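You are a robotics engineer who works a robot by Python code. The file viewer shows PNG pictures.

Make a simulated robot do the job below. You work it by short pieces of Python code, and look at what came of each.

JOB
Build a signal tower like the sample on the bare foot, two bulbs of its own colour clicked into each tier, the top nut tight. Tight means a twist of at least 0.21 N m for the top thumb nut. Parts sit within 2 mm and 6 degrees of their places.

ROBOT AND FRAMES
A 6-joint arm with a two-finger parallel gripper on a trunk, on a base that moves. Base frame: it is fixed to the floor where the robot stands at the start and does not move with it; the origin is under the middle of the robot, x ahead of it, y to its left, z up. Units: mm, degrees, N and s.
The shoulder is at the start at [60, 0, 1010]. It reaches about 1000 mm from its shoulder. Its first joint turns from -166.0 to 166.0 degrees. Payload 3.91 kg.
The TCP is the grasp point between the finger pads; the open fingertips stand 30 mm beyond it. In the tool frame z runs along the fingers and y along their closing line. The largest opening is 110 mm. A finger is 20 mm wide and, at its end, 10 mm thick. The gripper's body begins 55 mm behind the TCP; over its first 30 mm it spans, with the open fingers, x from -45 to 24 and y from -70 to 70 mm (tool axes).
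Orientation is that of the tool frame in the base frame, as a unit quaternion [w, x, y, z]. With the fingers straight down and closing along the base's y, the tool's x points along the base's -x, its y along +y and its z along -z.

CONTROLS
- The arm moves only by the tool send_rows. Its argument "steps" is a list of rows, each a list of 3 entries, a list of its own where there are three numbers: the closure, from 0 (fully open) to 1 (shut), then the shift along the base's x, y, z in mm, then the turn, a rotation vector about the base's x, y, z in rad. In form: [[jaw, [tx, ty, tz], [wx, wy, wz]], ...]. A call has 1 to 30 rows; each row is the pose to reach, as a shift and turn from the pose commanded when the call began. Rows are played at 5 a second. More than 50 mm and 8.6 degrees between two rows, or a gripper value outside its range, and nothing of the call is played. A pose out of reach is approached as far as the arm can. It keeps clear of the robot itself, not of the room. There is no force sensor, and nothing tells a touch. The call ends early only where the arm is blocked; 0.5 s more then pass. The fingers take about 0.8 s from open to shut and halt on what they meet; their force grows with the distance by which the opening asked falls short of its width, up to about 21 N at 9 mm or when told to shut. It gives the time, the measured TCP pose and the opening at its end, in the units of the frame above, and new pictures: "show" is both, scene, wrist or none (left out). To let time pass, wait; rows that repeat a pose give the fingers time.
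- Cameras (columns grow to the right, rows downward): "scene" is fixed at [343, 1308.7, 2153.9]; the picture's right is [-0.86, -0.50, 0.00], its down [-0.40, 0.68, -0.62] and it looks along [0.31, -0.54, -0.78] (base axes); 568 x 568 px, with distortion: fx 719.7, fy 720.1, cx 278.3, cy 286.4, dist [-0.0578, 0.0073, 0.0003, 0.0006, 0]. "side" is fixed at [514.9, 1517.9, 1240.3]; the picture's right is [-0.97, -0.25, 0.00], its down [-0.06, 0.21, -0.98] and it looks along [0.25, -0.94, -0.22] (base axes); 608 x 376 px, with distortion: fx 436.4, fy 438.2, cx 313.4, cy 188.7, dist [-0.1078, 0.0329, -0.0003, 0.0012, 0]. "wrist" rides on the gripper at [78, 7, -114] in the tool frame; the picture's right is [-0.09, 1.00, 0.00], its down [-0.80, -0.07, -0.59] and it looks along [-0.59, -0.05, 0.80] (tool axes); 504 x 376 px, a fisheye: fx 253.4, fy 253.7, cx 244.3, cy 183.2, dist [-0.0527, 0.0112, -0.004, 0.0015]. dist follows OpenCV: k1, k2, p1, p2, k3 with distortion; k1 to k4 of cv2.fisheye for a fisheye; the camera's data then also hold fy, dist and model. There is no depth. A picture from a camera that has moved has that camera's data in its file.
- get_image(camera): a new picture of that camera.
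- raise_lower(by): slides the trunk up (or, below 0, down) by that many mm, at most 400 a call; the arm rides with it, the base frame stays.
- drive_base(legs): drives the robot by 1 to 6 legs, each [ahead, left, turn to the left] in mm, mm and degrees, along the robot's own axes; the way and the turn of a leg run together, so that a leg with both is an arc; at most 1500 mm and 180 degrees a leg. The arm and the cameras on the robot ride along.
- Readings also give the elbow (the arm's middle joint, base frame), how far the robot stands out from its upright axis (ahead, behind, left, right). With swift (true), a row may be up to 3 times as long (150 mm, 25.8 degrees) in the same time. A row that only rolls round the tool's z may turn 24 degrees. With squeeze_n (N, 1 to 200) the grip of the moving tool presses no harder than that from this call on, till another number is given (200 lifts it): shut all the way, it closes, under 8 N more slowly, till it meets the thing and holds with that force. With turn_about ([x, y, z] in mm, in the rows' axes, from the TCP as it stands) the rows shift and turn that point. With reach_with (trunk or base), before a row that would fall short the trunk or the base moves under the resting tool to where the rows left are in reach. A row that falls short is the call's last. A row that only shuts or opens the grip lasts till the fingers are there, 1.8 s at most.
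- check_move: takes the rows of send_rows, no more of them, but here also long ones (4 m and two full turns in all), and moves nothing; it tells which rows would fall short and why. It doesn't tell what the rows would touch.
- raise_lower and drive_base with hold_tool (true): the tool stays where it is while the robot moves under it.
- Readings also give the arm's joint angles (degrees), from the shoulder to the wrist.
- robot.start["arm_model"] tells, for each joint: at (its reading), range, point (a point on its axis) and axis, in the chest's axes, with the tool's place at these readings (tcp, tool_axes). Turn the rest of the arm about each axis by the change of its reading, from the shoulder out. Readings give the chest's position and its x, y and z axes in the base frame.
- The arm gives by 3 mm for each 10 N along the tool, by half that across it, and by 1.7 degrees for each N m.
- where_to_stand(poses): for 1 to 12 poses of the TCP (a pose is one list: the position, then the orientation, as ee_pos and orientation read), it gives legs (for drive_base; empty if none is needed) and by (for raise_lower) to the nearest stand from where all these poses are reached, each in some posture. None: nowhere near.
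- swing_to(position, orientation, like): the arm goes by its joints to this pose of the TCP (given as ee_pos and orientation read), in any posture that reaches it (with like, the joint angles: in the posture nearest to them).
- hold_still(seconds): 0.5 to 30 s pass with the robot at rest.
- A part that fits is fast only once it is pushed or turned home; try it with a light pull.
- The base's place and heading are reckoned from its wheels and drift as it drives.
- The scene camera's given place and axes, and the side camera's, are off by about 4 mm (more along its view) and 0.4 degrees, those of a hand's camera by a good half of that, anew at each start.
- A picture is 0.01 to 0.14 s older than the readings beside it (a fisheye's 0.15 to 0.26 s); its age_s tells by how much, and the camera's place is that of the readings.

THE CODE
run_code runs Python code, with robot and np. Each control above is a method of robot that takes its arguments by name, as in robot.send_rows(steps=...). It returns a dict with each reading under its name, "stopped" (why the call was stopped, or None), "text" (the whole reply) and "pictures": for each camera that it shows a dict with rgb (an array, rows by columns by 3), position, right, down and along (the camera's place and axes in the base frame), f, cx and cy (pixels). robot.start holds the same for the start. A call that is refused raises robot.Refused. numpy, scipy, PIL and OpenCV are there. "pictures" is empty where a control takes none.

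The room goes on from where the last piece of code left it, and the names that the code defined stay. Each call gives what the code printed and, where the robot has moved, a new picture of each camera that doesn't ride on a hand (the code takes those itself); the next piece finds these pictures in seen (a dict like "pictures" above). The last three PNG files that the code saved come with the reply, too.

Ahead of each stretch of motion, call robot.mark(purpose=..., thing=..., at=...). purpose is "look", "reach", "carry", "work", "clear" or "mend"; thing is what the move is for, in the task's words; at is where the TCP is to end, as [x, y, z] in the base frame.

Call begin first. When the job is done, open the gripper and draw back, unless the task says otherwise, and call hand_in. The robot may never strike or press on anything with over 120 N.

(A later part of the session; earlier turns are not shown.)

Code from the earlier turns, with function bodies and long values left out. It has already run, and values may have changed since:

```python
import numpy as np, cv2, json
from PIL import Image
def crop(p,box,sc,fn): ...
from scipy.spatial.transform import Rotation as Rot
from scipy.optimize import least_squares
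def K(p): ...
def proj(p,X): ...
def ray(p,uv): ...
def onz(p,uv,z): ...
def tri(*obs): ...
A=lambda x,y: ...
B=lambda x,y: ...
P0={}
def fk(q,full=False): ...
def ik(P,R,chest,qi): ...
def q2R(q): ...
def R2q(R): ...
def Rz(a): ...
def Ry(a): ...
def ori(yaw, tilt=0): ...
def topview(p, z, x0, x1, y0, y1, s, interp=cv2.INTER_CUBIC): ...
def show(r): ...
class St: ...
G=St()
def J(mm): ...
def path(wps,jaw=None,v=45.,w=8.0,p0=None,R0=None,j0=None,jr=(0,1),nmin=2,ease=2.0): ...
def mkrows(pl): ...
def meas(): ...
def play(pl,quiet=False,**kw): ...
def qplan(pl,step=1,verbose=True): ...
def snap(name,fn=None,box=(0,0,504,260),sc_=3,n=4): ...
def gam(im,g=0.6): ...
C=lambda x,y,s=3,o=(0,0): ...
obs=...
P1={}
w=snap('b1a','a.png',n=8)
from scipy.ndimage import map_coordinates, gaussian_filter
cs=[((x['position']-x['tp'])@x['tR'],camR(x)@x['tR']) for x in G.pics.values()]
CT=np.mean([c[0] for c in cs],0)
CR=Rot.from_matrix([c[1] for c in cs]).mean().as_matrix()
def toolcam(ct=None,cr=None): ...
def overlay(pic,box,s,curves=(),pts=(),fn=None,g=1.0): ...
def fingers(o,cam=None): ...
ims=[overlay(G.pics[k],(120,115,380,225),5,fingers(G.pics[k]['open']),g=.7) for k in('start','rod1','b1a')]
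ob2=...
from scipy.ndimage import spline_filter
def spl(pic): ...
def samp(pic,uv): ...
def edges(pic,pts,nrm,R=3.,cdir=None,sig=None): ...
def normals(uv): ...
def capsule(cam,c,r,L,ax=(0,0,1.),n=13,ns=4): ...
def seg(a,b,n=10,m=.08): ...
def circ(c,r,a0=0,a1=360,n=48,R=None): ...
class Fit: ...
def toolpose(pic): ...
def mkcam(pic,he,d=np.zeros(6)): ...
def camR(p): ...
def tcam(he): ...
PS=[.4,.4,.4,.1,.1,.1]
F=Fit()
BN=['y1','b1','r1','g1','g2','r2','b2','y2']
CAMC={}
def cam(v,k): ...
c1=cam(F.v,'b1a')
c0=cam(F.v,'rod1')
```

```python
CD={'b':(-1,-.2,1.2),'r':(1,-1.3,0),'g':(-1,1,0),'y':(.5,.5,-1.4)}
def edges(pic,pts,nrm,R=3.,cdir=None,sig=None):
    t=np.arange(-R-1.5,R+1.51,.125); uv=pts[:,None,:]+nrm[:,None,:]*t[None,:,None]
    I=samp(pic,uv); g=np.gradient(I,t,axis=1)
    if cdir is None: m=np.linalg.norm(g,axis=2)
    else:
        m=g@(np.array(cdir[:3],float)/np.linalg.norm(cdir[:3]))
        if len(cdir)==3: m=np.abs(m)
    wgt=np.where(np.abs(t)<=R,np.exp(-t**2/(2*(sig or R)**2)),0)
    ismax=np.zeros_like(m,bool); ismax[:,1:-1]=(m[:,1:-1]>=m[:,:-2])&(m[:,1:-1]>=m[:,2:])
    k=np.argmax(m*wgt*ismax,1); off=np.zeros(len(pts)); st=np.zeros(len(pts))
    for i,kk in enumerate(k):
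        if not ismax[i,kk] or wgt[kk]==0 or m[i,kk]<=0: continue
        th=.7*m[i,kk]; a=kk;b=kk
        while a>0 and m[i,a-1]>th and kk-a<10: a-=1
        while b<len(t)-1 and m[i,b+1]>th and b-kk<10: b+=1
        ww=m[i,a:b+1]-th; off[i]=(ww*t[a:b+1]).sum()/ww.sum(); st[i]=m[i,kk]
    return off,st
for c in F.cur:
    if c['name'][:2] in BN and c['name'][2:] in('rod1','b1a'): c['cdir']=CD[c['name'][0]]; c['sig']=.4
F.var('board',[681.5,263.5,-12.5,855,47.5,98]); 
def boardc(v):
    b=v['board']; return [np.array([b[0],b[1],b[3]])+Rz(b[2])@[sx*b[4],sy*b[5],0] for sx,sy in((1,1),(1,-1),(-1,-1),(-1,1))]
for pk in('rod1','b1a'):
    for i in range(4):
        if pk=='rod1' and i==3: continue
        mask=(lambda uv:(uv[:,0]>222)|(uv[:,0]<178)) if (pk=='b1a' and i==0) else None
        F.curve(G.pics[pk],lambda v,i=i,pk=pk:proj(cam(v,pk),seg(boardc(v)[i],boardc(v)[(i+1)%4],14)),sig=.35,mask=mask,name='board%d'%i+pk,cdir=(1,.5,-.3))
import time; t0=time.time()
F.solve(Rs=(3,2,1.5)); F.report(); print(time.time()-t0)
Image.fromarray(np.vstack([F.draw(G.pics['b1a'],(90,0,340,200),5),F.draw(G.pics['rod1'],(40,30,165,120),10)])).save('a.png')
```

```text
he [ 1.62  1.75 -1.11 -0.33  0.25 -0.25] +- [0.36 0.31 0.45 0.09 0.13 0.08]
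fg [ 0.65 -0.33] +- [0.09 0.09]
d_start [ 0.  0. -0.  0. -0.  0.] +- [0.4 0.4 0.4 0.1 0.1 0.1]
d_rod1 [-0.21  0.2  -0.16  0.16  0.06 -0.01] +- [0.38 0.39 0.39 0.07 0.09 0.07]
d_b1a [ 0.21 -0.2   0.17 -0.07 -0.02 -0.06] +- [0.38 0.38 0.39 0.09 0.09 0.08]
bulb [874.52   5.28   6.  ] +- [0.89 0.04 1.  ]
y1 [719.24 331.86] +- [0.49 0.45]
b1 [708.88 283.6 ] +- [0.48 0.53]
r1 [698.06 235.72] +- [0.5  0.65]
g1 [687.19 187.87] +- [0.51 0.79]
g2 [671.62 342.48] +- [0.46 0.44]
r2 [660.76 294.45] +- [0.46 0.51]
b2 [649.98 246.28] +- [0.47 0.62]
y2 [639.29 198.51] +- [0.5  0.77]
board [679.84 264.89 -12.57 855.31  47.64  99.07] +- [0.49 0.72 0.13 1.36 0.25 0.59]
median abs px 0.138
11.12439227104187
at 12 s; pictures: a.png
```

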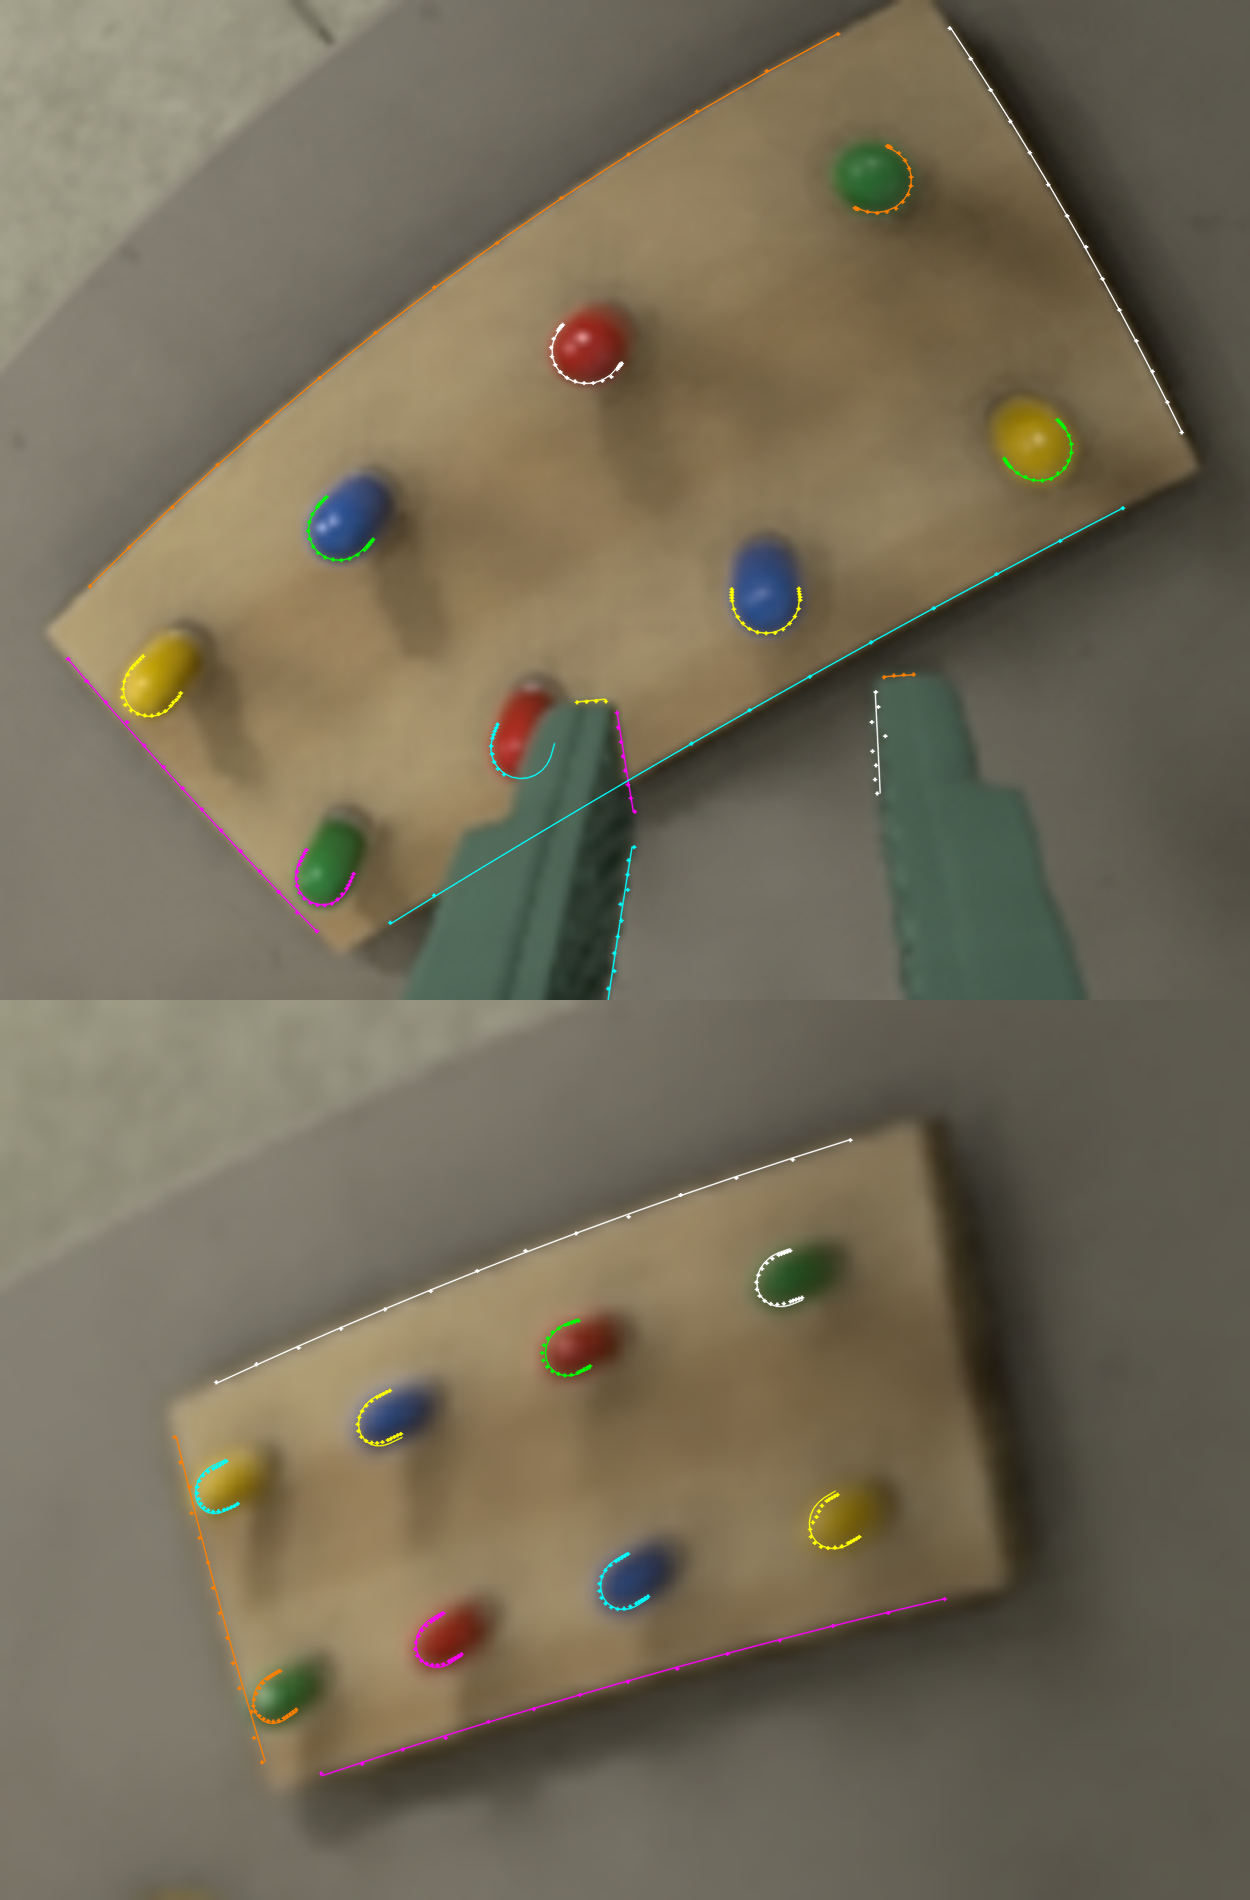

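```python
def est(k): c=cam(F.v,k); return c['tp'],c['tR']
def cmdfor(p,R,ph,Rh): return G.p+(np.array(p,float)-ph), R@Rh.T@G.R
ph,Rh=est('b1a'); print(ph-G.p,Rot.from_matrix(Rh@G.R.T).as_rotvec(degrees=True))
pc,Rc=cmdfor([*F.v['b1'],895.5],ori(-40),ph,Rh)
play(path([(pc+[0,0,22],Rc),(pc,Rc)],jaw=J(22),v=25)); w=snap('b1b','a.png',n=8); crop(gam(w['f32'],.8),(200,105,280,185),12,'b.png')
```

```text
[-0.17208986 -1.28579793  1.12353117] [ 0.11862938 -0.32845409  0.04605077]
t 13.5 stop None pos [708.8 284.7 895. ] err [-0.3 -0.2  0.6] rot [0.13 0.03 0.17] open 22.0 q [25.5, 46.7, 0.0, 100.5, -0.4, 33.0, 1.9] chest [353.2, 616.7, 1100.2]
at 13 s; pictures: scene, side, a.png, b.png
```

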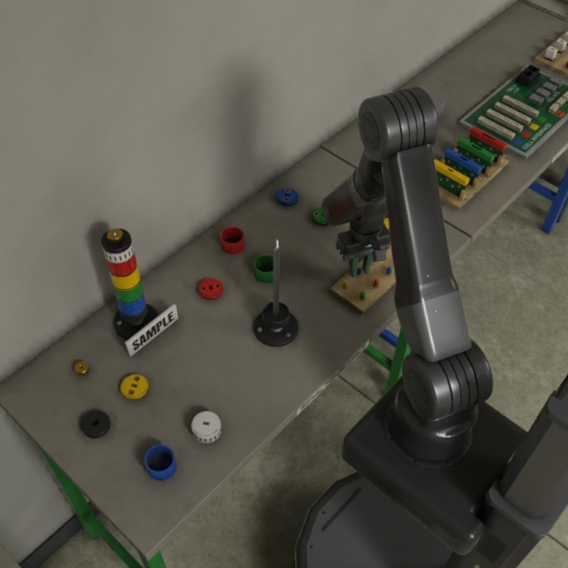

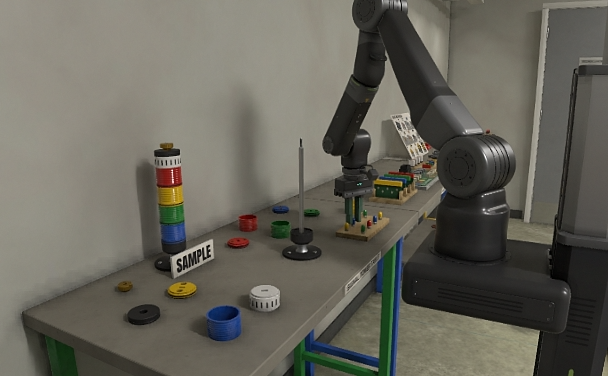

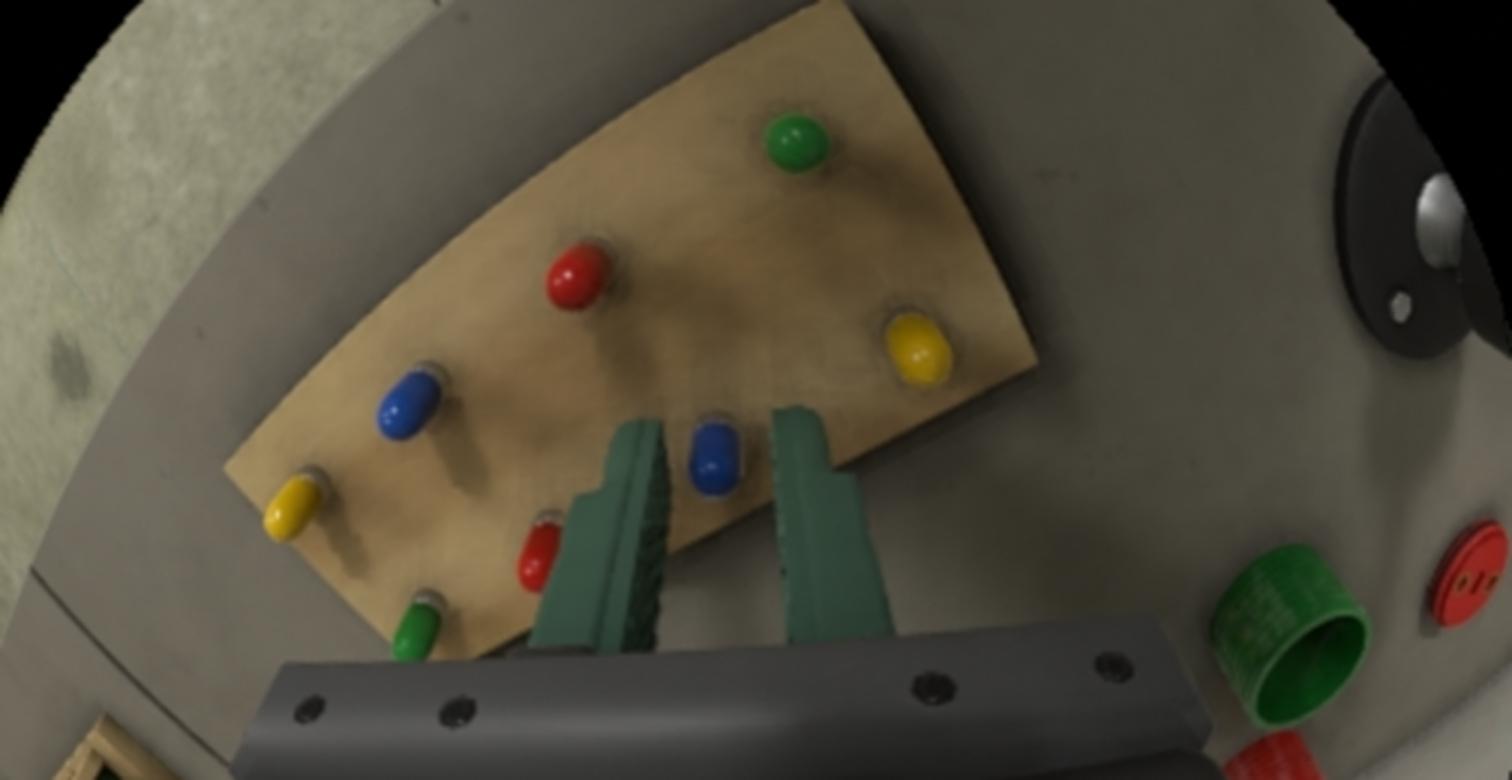

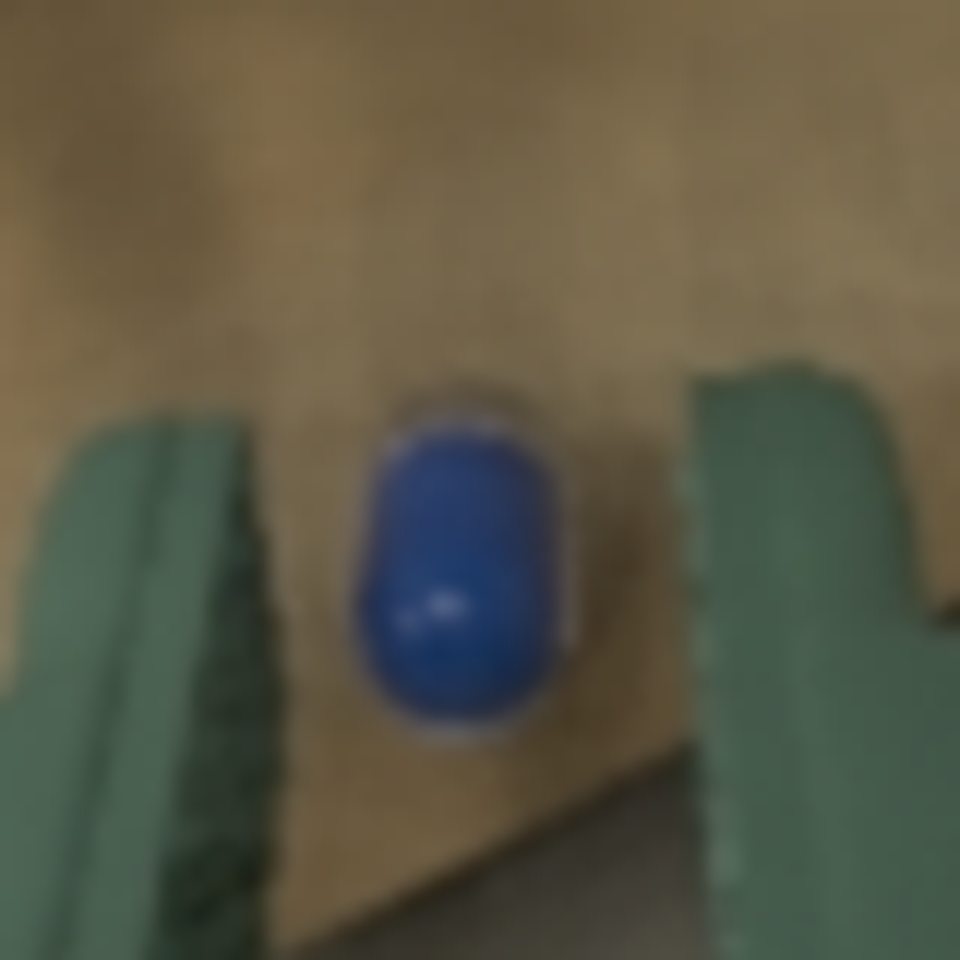

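```python
def addpic(k):
    F.var('d_'+k,np.zeros(6),PS); return G.pics[k]
pk='b1b'; pic=addpic(pk)
for k in BN:
    mask={'r1':lambda uv:uv[:,0]<179,'g1':lambda uv:uv[:,1]<217}.get(k)
    F.curve(pic,lambda v,k=k,pk=pk:proj(cam(v,pk),capsule(cam(v,pk),[*v[k],v['bulb'][0]],v['bulb'][1],5)),sig=.4,name=k+pk,mask=mask,cdir=CD[k[0]])
for i in range(4):
    mask=(lambda uv:((uv[:,0]>283)|((uv[:,0]>226)&(uv[:,0]<254)))) if i==0 else ((lambda uv:((uv[:,0]<86)|(uv[:,0]>102))&(uv[:,0]<128)) if i==1 else None)
    F.curve(pic,lambda v,i=i,pk=pk:proj(cam(v,pk),seg(boardc(v)[i],boardc(v)[(i+1)%4],14)),sig=.35,mask=mask,name='board%d'%i+pk,cdir=(1,.5,-.3))
F.solve(Rs=(3,1.5)); F.report()
c=cam(F.v,pk)
print('bulb in tool',(np.array([*F.v['b1'],F.v['bulb'][0]])-c['tp'])@c['tR'])
ims=[]
for k,box in(('g1',(120,188,160,228)),('b2',(116,114,156,154)),('y2',(78,148,118,188))):
    ims.append(np.vstack([overlay(pic,box,12,g=.8),overlay(pic,box,12,[proj(c,circ([*F.v[k],z],r)) for z,r in((F.v['bulb'][0]-12,5.3),(F.v['board'][3],4.5))],g=.8)]))
Image.fromarray(np.hstack(ims)).save('a.png')
```

```text
he [ 1.41  1.89 -1.09 -0.3   0.32 -0.21] +- [0.33 0.28 0.44 0.08 0.12 0.08]
fg [ 0.62 -0.33] +- [0.09 0.09]
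d_start [ 0.  0.  0.  0. -0. -0.] +- [0.4 0.4 0.4 0.1 0.1 0.1]
d_rod1 [-0.24  0.36 -0.17  0.2   0.07  0.01] +- [0.38 0.38 0.39 0.07 0.09 0.07]
d_b1a [-0.39 -0.52 -0.56 -0.09 -0.01 -0.02] +- [0.28 0.28 0.29 0.08 0.09 0.07]
bulb [872.85   5.35   6.  ] +- [0.72 0.03 1.  ]
y1 [718.9  331.47] +- [0.38 0.33]
b1 [708.42 283.01] +- [0.36 0.39]
r1 [697.57 234.98] +- [0.37 0.51]
g1 [686.77 186.9 ] +- [0.38 0.64]
g2 [670.99 342.16] +- [0.34 0.32]
r2 [660.15 293.97] +- [0.33 0.38]
b2 [649.36 245.52] +- [0.34 0.49]
y2 [638.65 197.63] +- [0.37 0.62]
board [679.29 264.13 -12.55 853.52  47.87  99.52] +- [0.36 0.51 0.11 0.91 0.18 0.41]
d_b1b [ 0.64  0.17  0.75 -0.02  0.02 -0.09] +- [0.29 0.29 0.3  0.08 0.08 0.07]
median abs px 0.134
bulb in tool [-0.68945354 -1.25282834 22.80674469]
at 13 s; pictures: a.png
```

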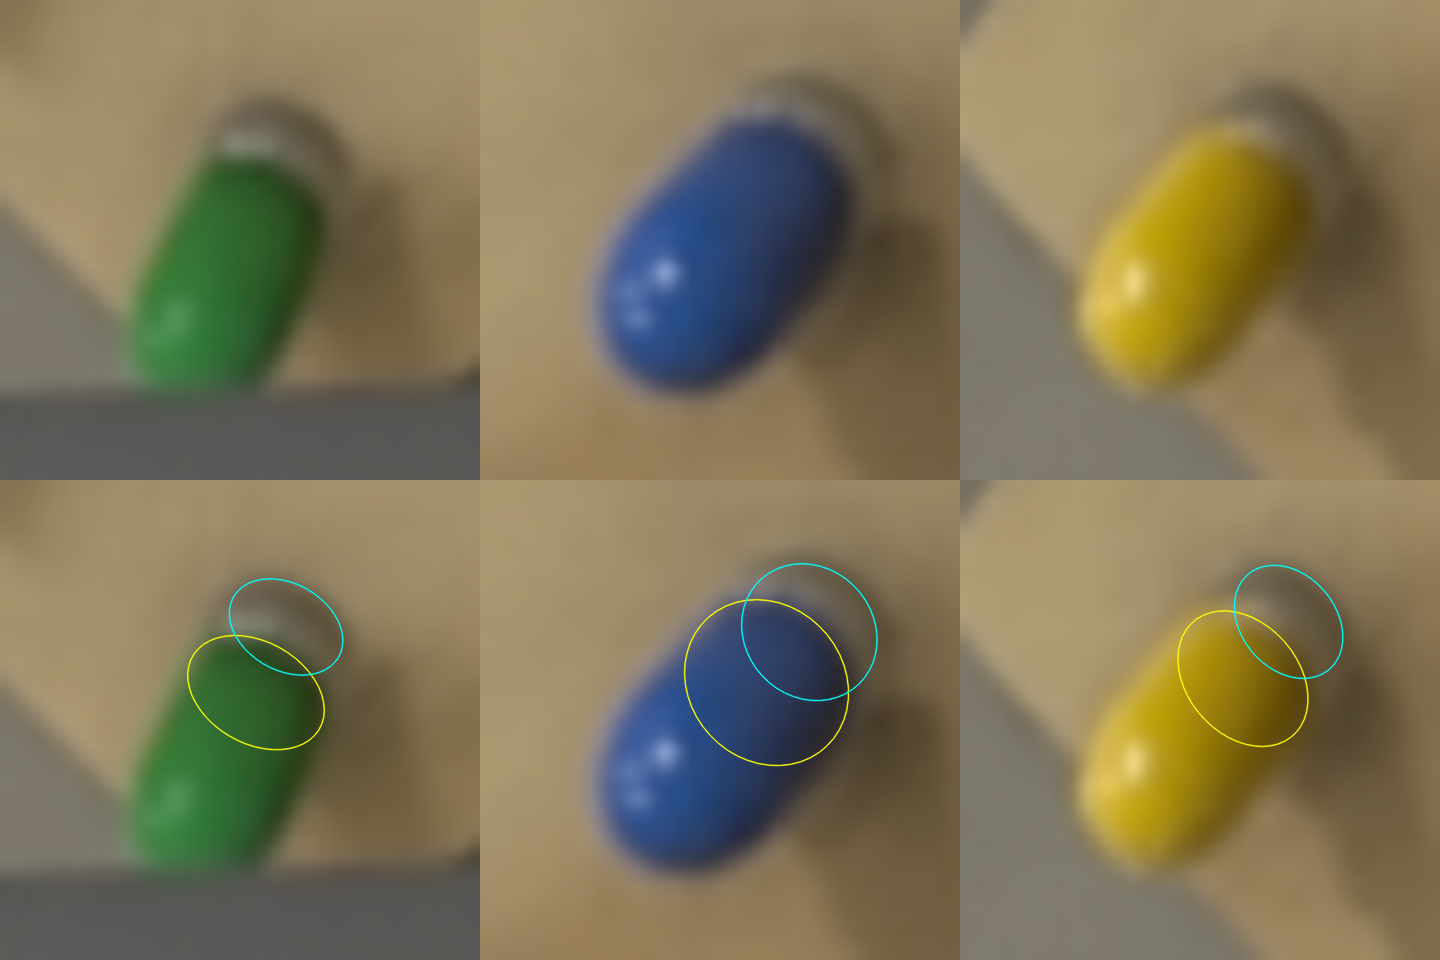

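```python
UU=np.array([np.sin(np.radians(12.55)),np.cos(np.radians(12.55)),0]); VV=np.array([UU[1],-UU[0],0])
cS=cam(F.v,'start'); c0=cam(F.v,'rod1')
for uv in [(590,332),(690,337),(800,347),(590,352),(690,357),(800,367)]:
    for z in(0,80,100): 
        X=onz(cS,C(*uv,2.5),z); print(uv,z,round(X@VV),end=' | ')
    print()
for uv in [(100,658),(230,658),(600,652),(1000,620),(1250,592)]:
    X=onz(c0,C(*uv),841); print('back edge',X.round(),round(X@VV))
for k in('bdisc','gdisc','rdisc','nut','cap','ydisc'):
    X=onz(c0,C(*obs[k]),851); print(k,X.round(1),round(X@UU),round(X@VV))
crop(G.pics['start'],(200,110,350,230),8,'a.png')
s2=seen['side']; crop(s2,(290,80,430,250),7,'b.png'); crop(seen['scene'],(300,80,460,300),5,'c.png')
```

```text
(590, 332) 0 997 | (590, 332) 80 961 | (590, 332) 100 952 | 
(690, 337) 0 993 | (690, 337) 80 957 | (690, 337) 100 948 | 
(800, 347) 0 992 | (800, 347) 80 956 | (800, 347) 100 946 | 
(590, 352) 0 1044 | (590, 352) 80 1005 | (590, 352) 100 995 | 
(690, 357) 0 1040 | (690, 357) 80 1001 | (690, 357) 100 991 | 
(800, 367) 0 1040 | (800, 367) 80 1001 | (800, 367) 100 991 | 
back edge [ 943. -326.  841.] 991
back edge [998. -77. 841.] 991
back edge [1096.  325.  841.] 1000
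back edge [1171.  660.  841.] 1000
back edge [1236.  933.  841.] 1004
bdisc [977.4 137.8 851. ] 347 924
gdisc [870.6 147.7 851. ] 333 818
rdisc [985.8 484.1 851. ] 687 857
nut [1103.6  806.4  851. ] 1027 902
cap [995.7 891.6 851. ] 1087 778
ydisc [981.7 783.5 851. ] 978 788
at 13 s; pictures: a.png, b.png, c.png
```

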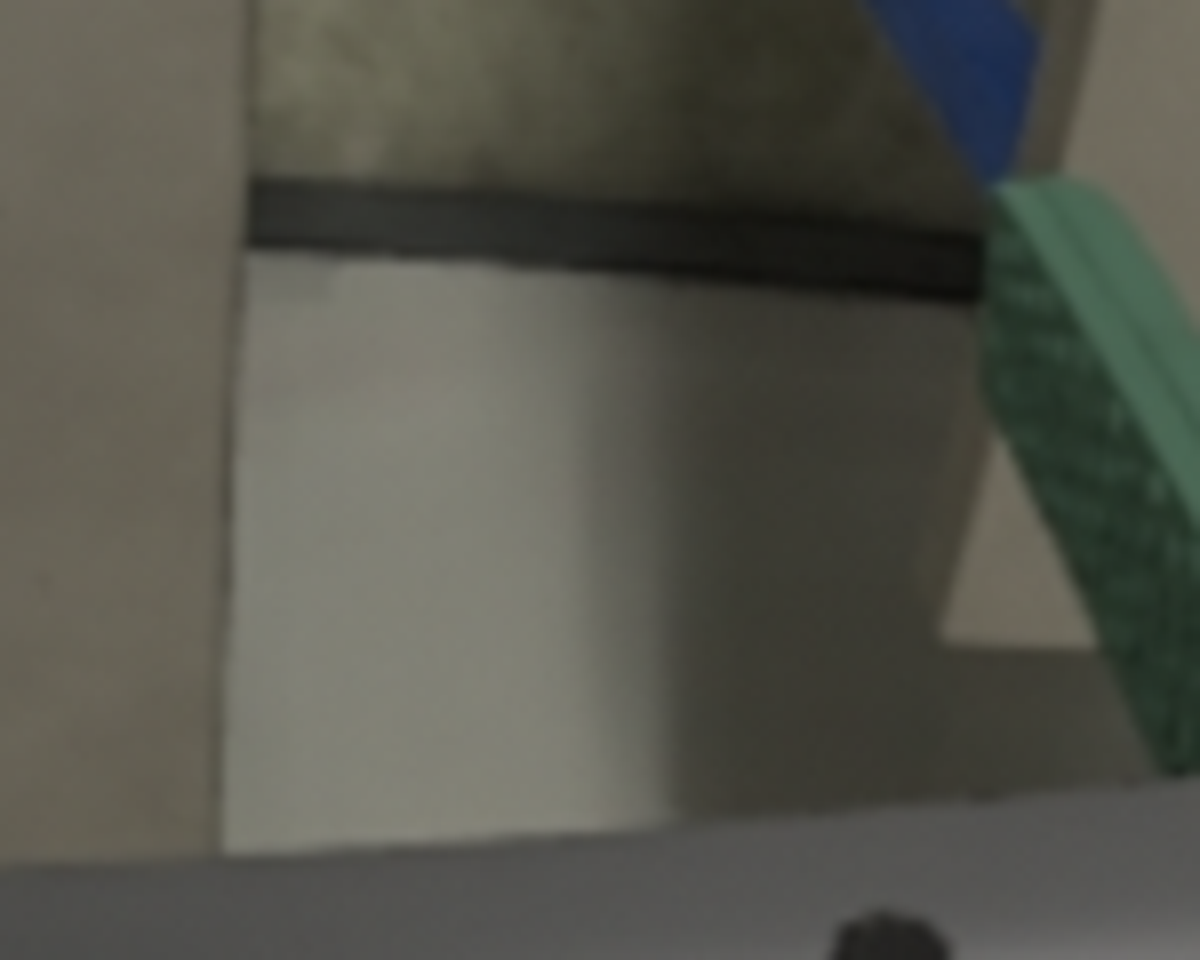

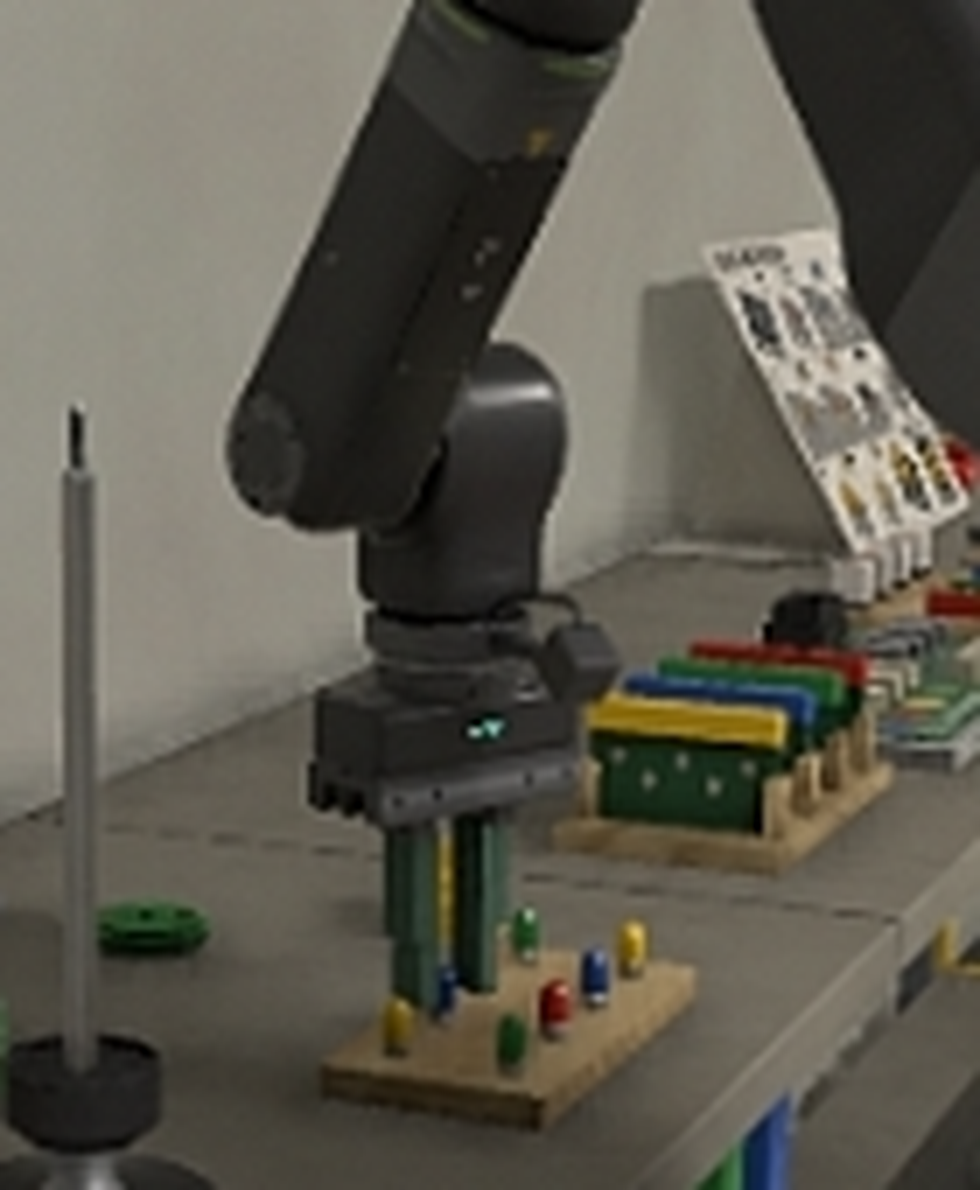

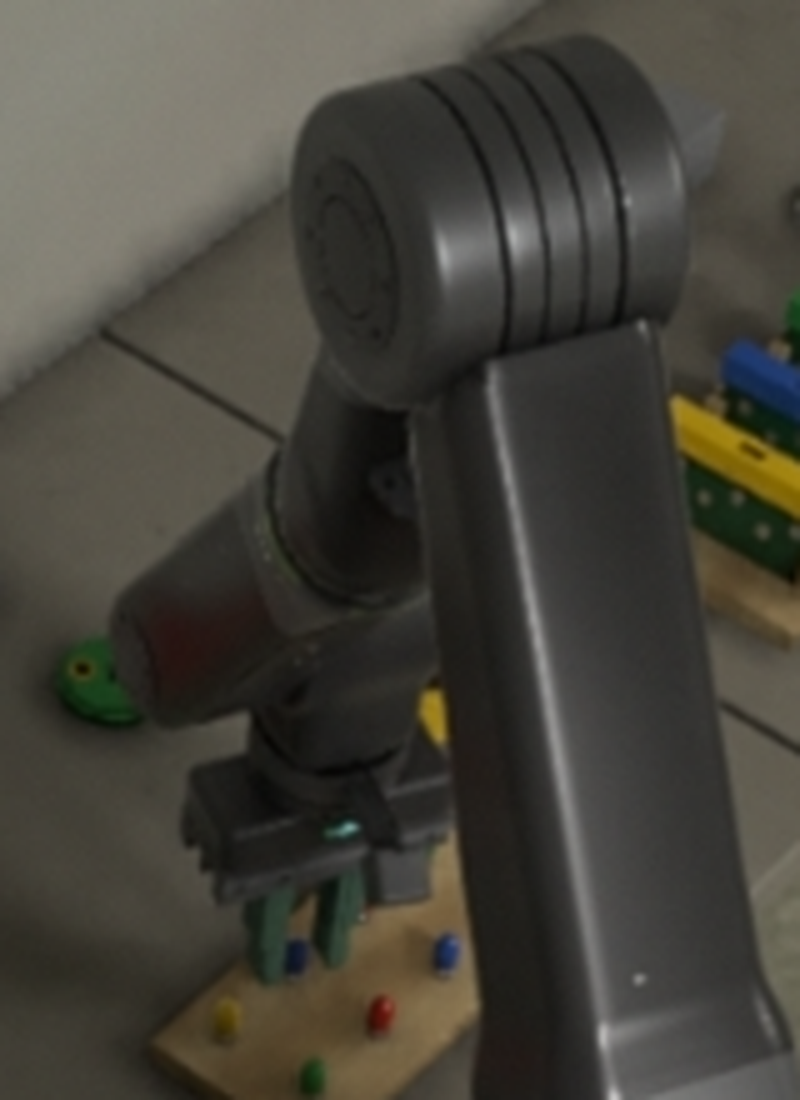

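```python
ph,Rh=est('b1b'); print(ph-G.p,Rot.from_matrix(Rh@G.R.T).as_rotvec(degrees=True))
TB=-10
Rg=ori(-40,TB); tip=np.array([*F.v['b1'],863.3]); pg=tip-Rg@[0,0,30]
pc,Rc=cmdfor(pg,Rg,ph,Rh)
pl=path([(pc,Rc)],jaw=J(18),nmin=3); pl+=[(1.,pc,Rc)]
qplan(pl); play(pl); w=snap('b1c','a.png',n=8); crop(gam(w['f32'],.8),(200,105,280,185),12,'b.png')
```

```text
[-0.17699701 -0.46995597  1.27929511] [0.10711526 0.11765622 0.05027587]
n 4 qmin [ 25.  45.   0. 102.  -2.  16.   3.   0.] qmax [ 25.3  46.4   0.  108.   -0.9  29.    3.4   0. ] end [ 25.  45.   0. 108.  -2.  16.   3.   0.] dq [0. 1. 0. 4. 0. 9. 0. 0.]
t 15.0 stop None pos [704.3 285.2 892.9] err [-0.3 -1.6  1.3] rot [0.11 0.24 0.16] open 10.5 q [25.7, 45.2, 0.0, 107.5, -0.4, 17.3, 1.7] chest [353.2, 616.8, 1100.2]
at 15 s; pictures: scene, side, a.png, b.png
```

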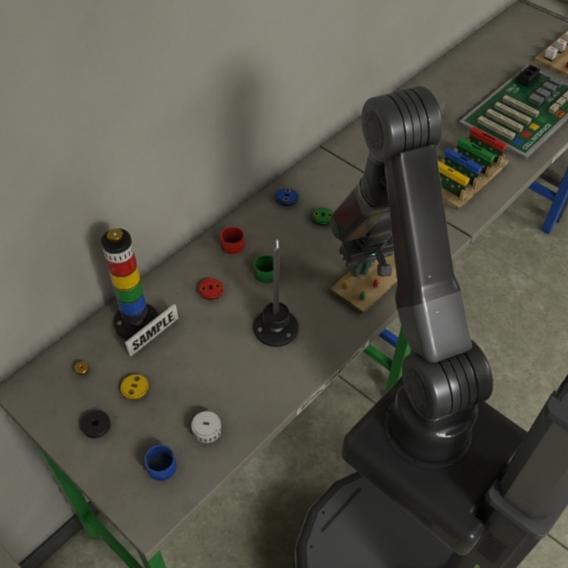

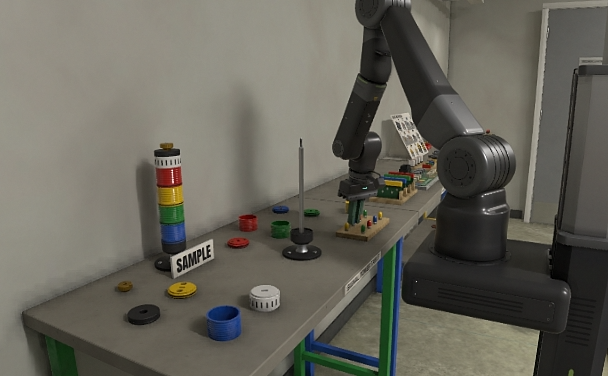

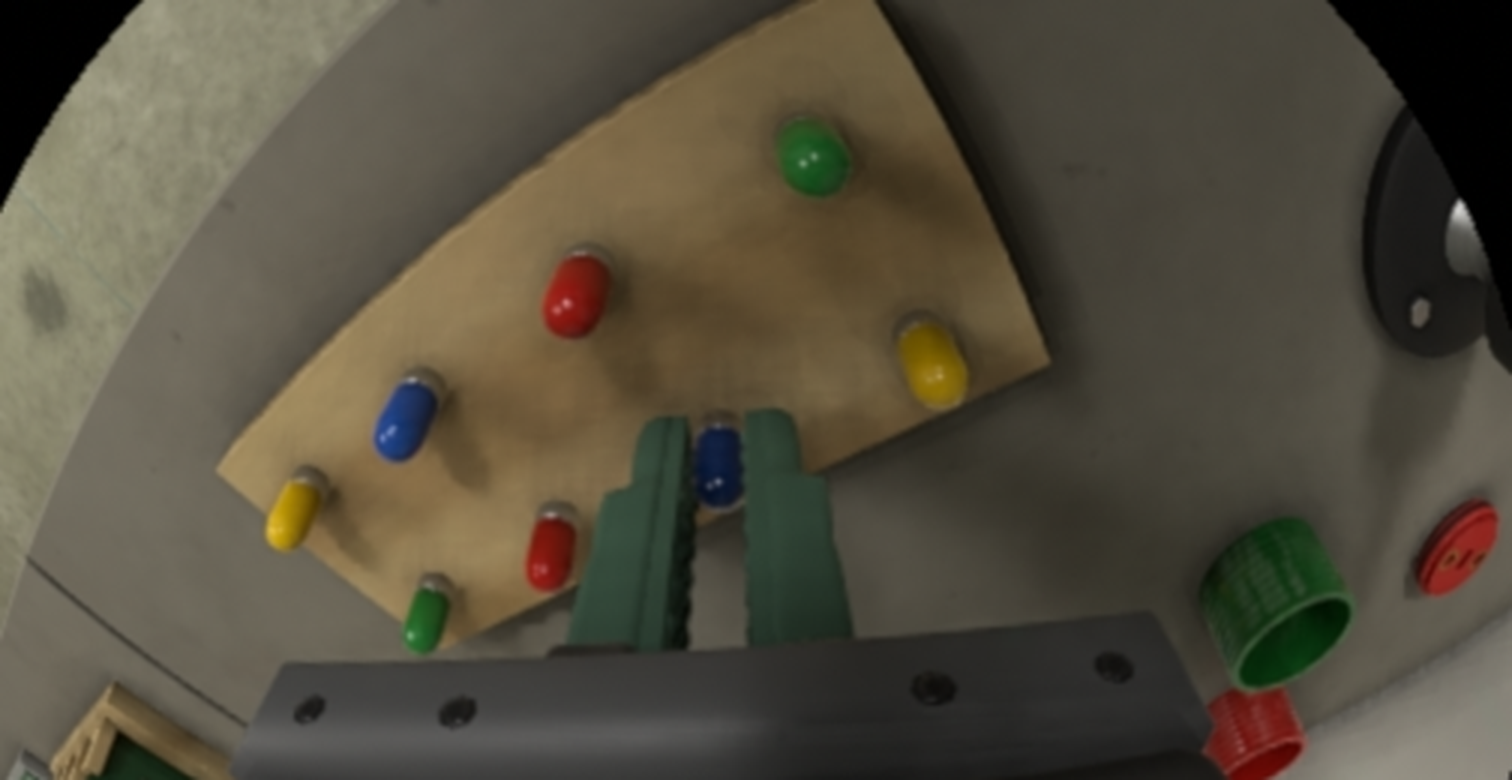

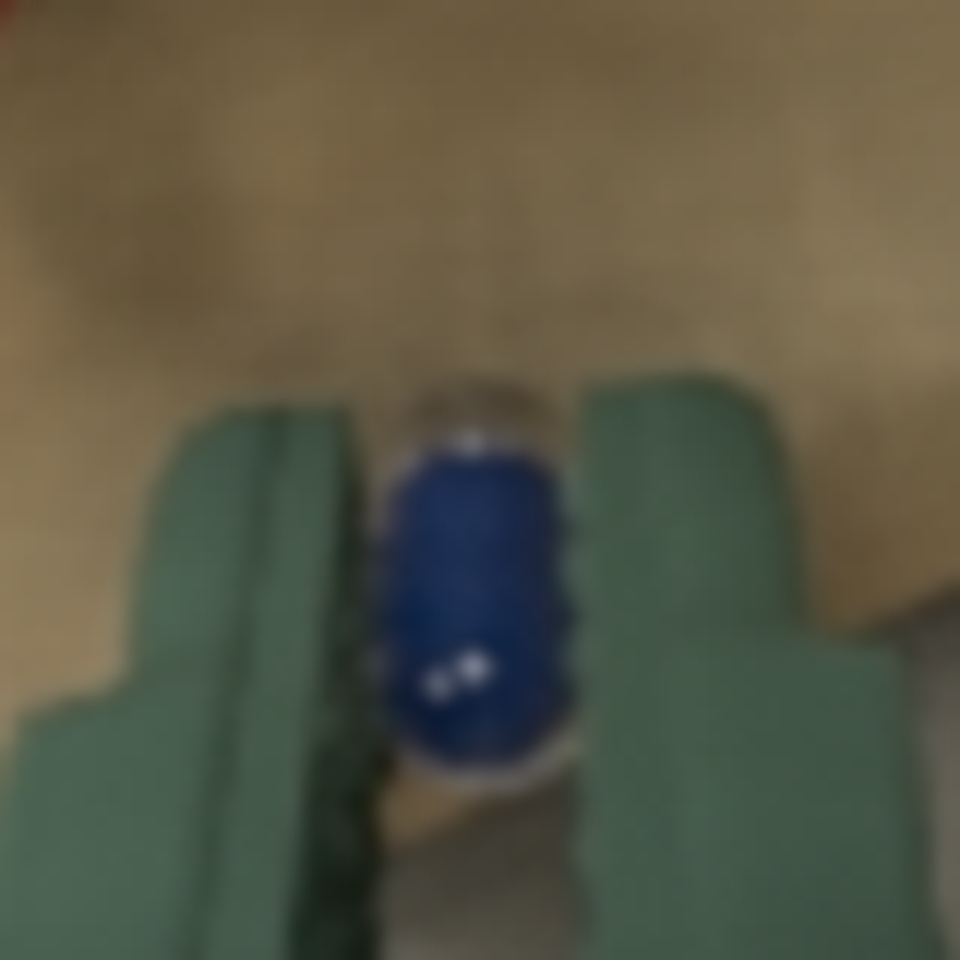

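```python
pk='b1c'; pic=addpic(pk)
for k in BN:
    if k=='b1': continue
    mask={'g1':lambda uv:uv[:,1]<216}.get(k)
    F.curve(pic,lambda v,k=k,pk=pk:proj(cam(v,pk),capsule(cam(v,pk),[*v[k],v['bulb'][0]],v['bulb'][1],5)),sig=.4,name=k+pk,mask=mask,cdir=CD[k[0]])
for i in range(4):
    mask=(lambda uv:((uv[:,0]>276)&((uv[:,0]<303)|(uv[:,0]>326)))|((uv[:,0]>152)&(uv[:,0]<172))) if i==0 else ((lambda uv:((uv[:,0]<86)|(uv[:,0]>102))&(uv[:,0]<130)) if i==1 else None)
    if i!=2: F.curve(pic,lambda v,i=i,pk=pk:proj(cam(v,pk),seg(boardc(v)[i],boardc(v)[(i+1)%4],14)),sig=.35,mask=mask,name='board%d'%i+pk,cdir=(1,.5,-.3))
F.solve(Rs=(3,1.5)); F.report()
c=cam(F.v,pk); HB=(np.array([*F.v['b1'],F.v['bulb'][0]])-c['tp'])@c['tR']; HA=c['tR'][2]
print('bulb in tool',HB,HA)
overlay(pic,(200,115,280,185),12,[proj(c,capsule(c,[*F.v['b1'],F.v['bulb'][0]],F.v['bulb'][1],8))],fn='b.png',g=.7)
ph,Rh=est(pk); OFF=ph-G.p; ROFF=Rh@G.R.T; print(OFF,Rot.from_matrix(ROFF).as_rotvec(degrees=True))
def tgt(tip,R,loc=(0,0,30)): return np.array(tip,float)-R@np.array(loc,float)-OFF, ROFF.T@R
robot.mark(purpose='carry',thing='blue bulb',at=[975,150,890])
Rd=ori(-16,TB); pd,Rd_=tgt([972,152,900],Rd)
pl=path([(G.p+[0,0,12],None),(G.p+[0,0,24],None)],v=12,nmin=3,ease=1)
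pl+=path([(G.p+[25,-12,55],None),(pd+[-45,20,18],ROFF.T@ori(-20,TB)),(pd,Rd_)],p0=pl[-1][1],R0=pl[-1][2],ease=1.5)
qplan(pl); play(pl); w=snap('bd1','a.png',n=8); crop(gam(w['f32'],.8),(180,60,310,190),9,'c.png')
```

```text
he [ 1.76  2.06 -1.17 -0.24  0.21 -0.19] +- [0.3  0.27 0.43 0.08 0.1  0.08]
fg [ 0.67 -0.35] +- [0.09 0.09]
d_start [ 0.  0.  0. -0. -0. -0.] +- [0.4 0.4 0.4 0.1 0.1 0.1]
d_rod1 [-0.3   0.33 -0.22  0.21  0.09  0.02] +- [0.38 0.38 0.39 0.07 0.09 0.07]
d_b1a [-0.2  -0.77 -0.45 -0.11 -0.02  0.  ] +- [0.24 0.24 0.25 0.08 0.08 0.06]
bulb [873.35   5.36   6.  ] +- [0.62 0.02 1.  ]
y1 [718.97 331.2 ] +- [0.35 0.29]
b1 [708.52 282.77] +- [0.33 0.35]
r1 [697.66 234.79] +- [0.33 0.45]
g1 [686.89 186.59] +- [0.34 0.58]
g2 [671.11 341.88] +- [0.3  0.28]
r2 [660.27 293.71] +- [0.29 0.34]
b2 [649.55 245.28] +- [0.29 0.44]
y2 [638.83 197.42] +- [0.32 0.56]
board [679.39 263.82 -12.55 854.27  47.77  99.37] +- [0.31 0.43 0.1  0.72 0.15 0.32]
d_b1b [ 0.86 -0.2   0.89 -0.03  0.02 -0.07] +- [0.24 0.24 0.24 0.07 0.08 0.06]
d_b1c [-0.36  0.65 -0.19 -0.02 -0.01 -0.06] +- [0.25 0.24 0.26 0.07 0.08 0.06]
median abs px 0.135
bulb in tool [-1.83961452  0.20867119 20.13641737] [-0.17334608  0.00054615 -0.98486082]
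[-0.29997533 -0.82123745  1.29985615] [0.13503211 0.11684031 0.13887885]
n 12 qmin [ 22.  40.   0.  48.  -2.  17. -20.   0.] qmax [ 25.3  65.2   0.  108.    3.5  56.5   3.9   0. ] end [ 22.  65.   0.  48.   4.  57. -20.   0.] dq [1. 5. 0. 9. 1. 6. 5. 0.]
t 17.9 stop None pos [965.  155.9 927.8] err [-2.3  1.6 -0.4] rot [-0.2  -0.04 -0.05] open 10.5 q [21.7, 64.9, 0.0, 48.9, 3.5, 56.3, -20.0] chest [354.5, 615.8, 1100.1]
at 18 s; pictures: scene, side, b.png, a.png, c.png
```

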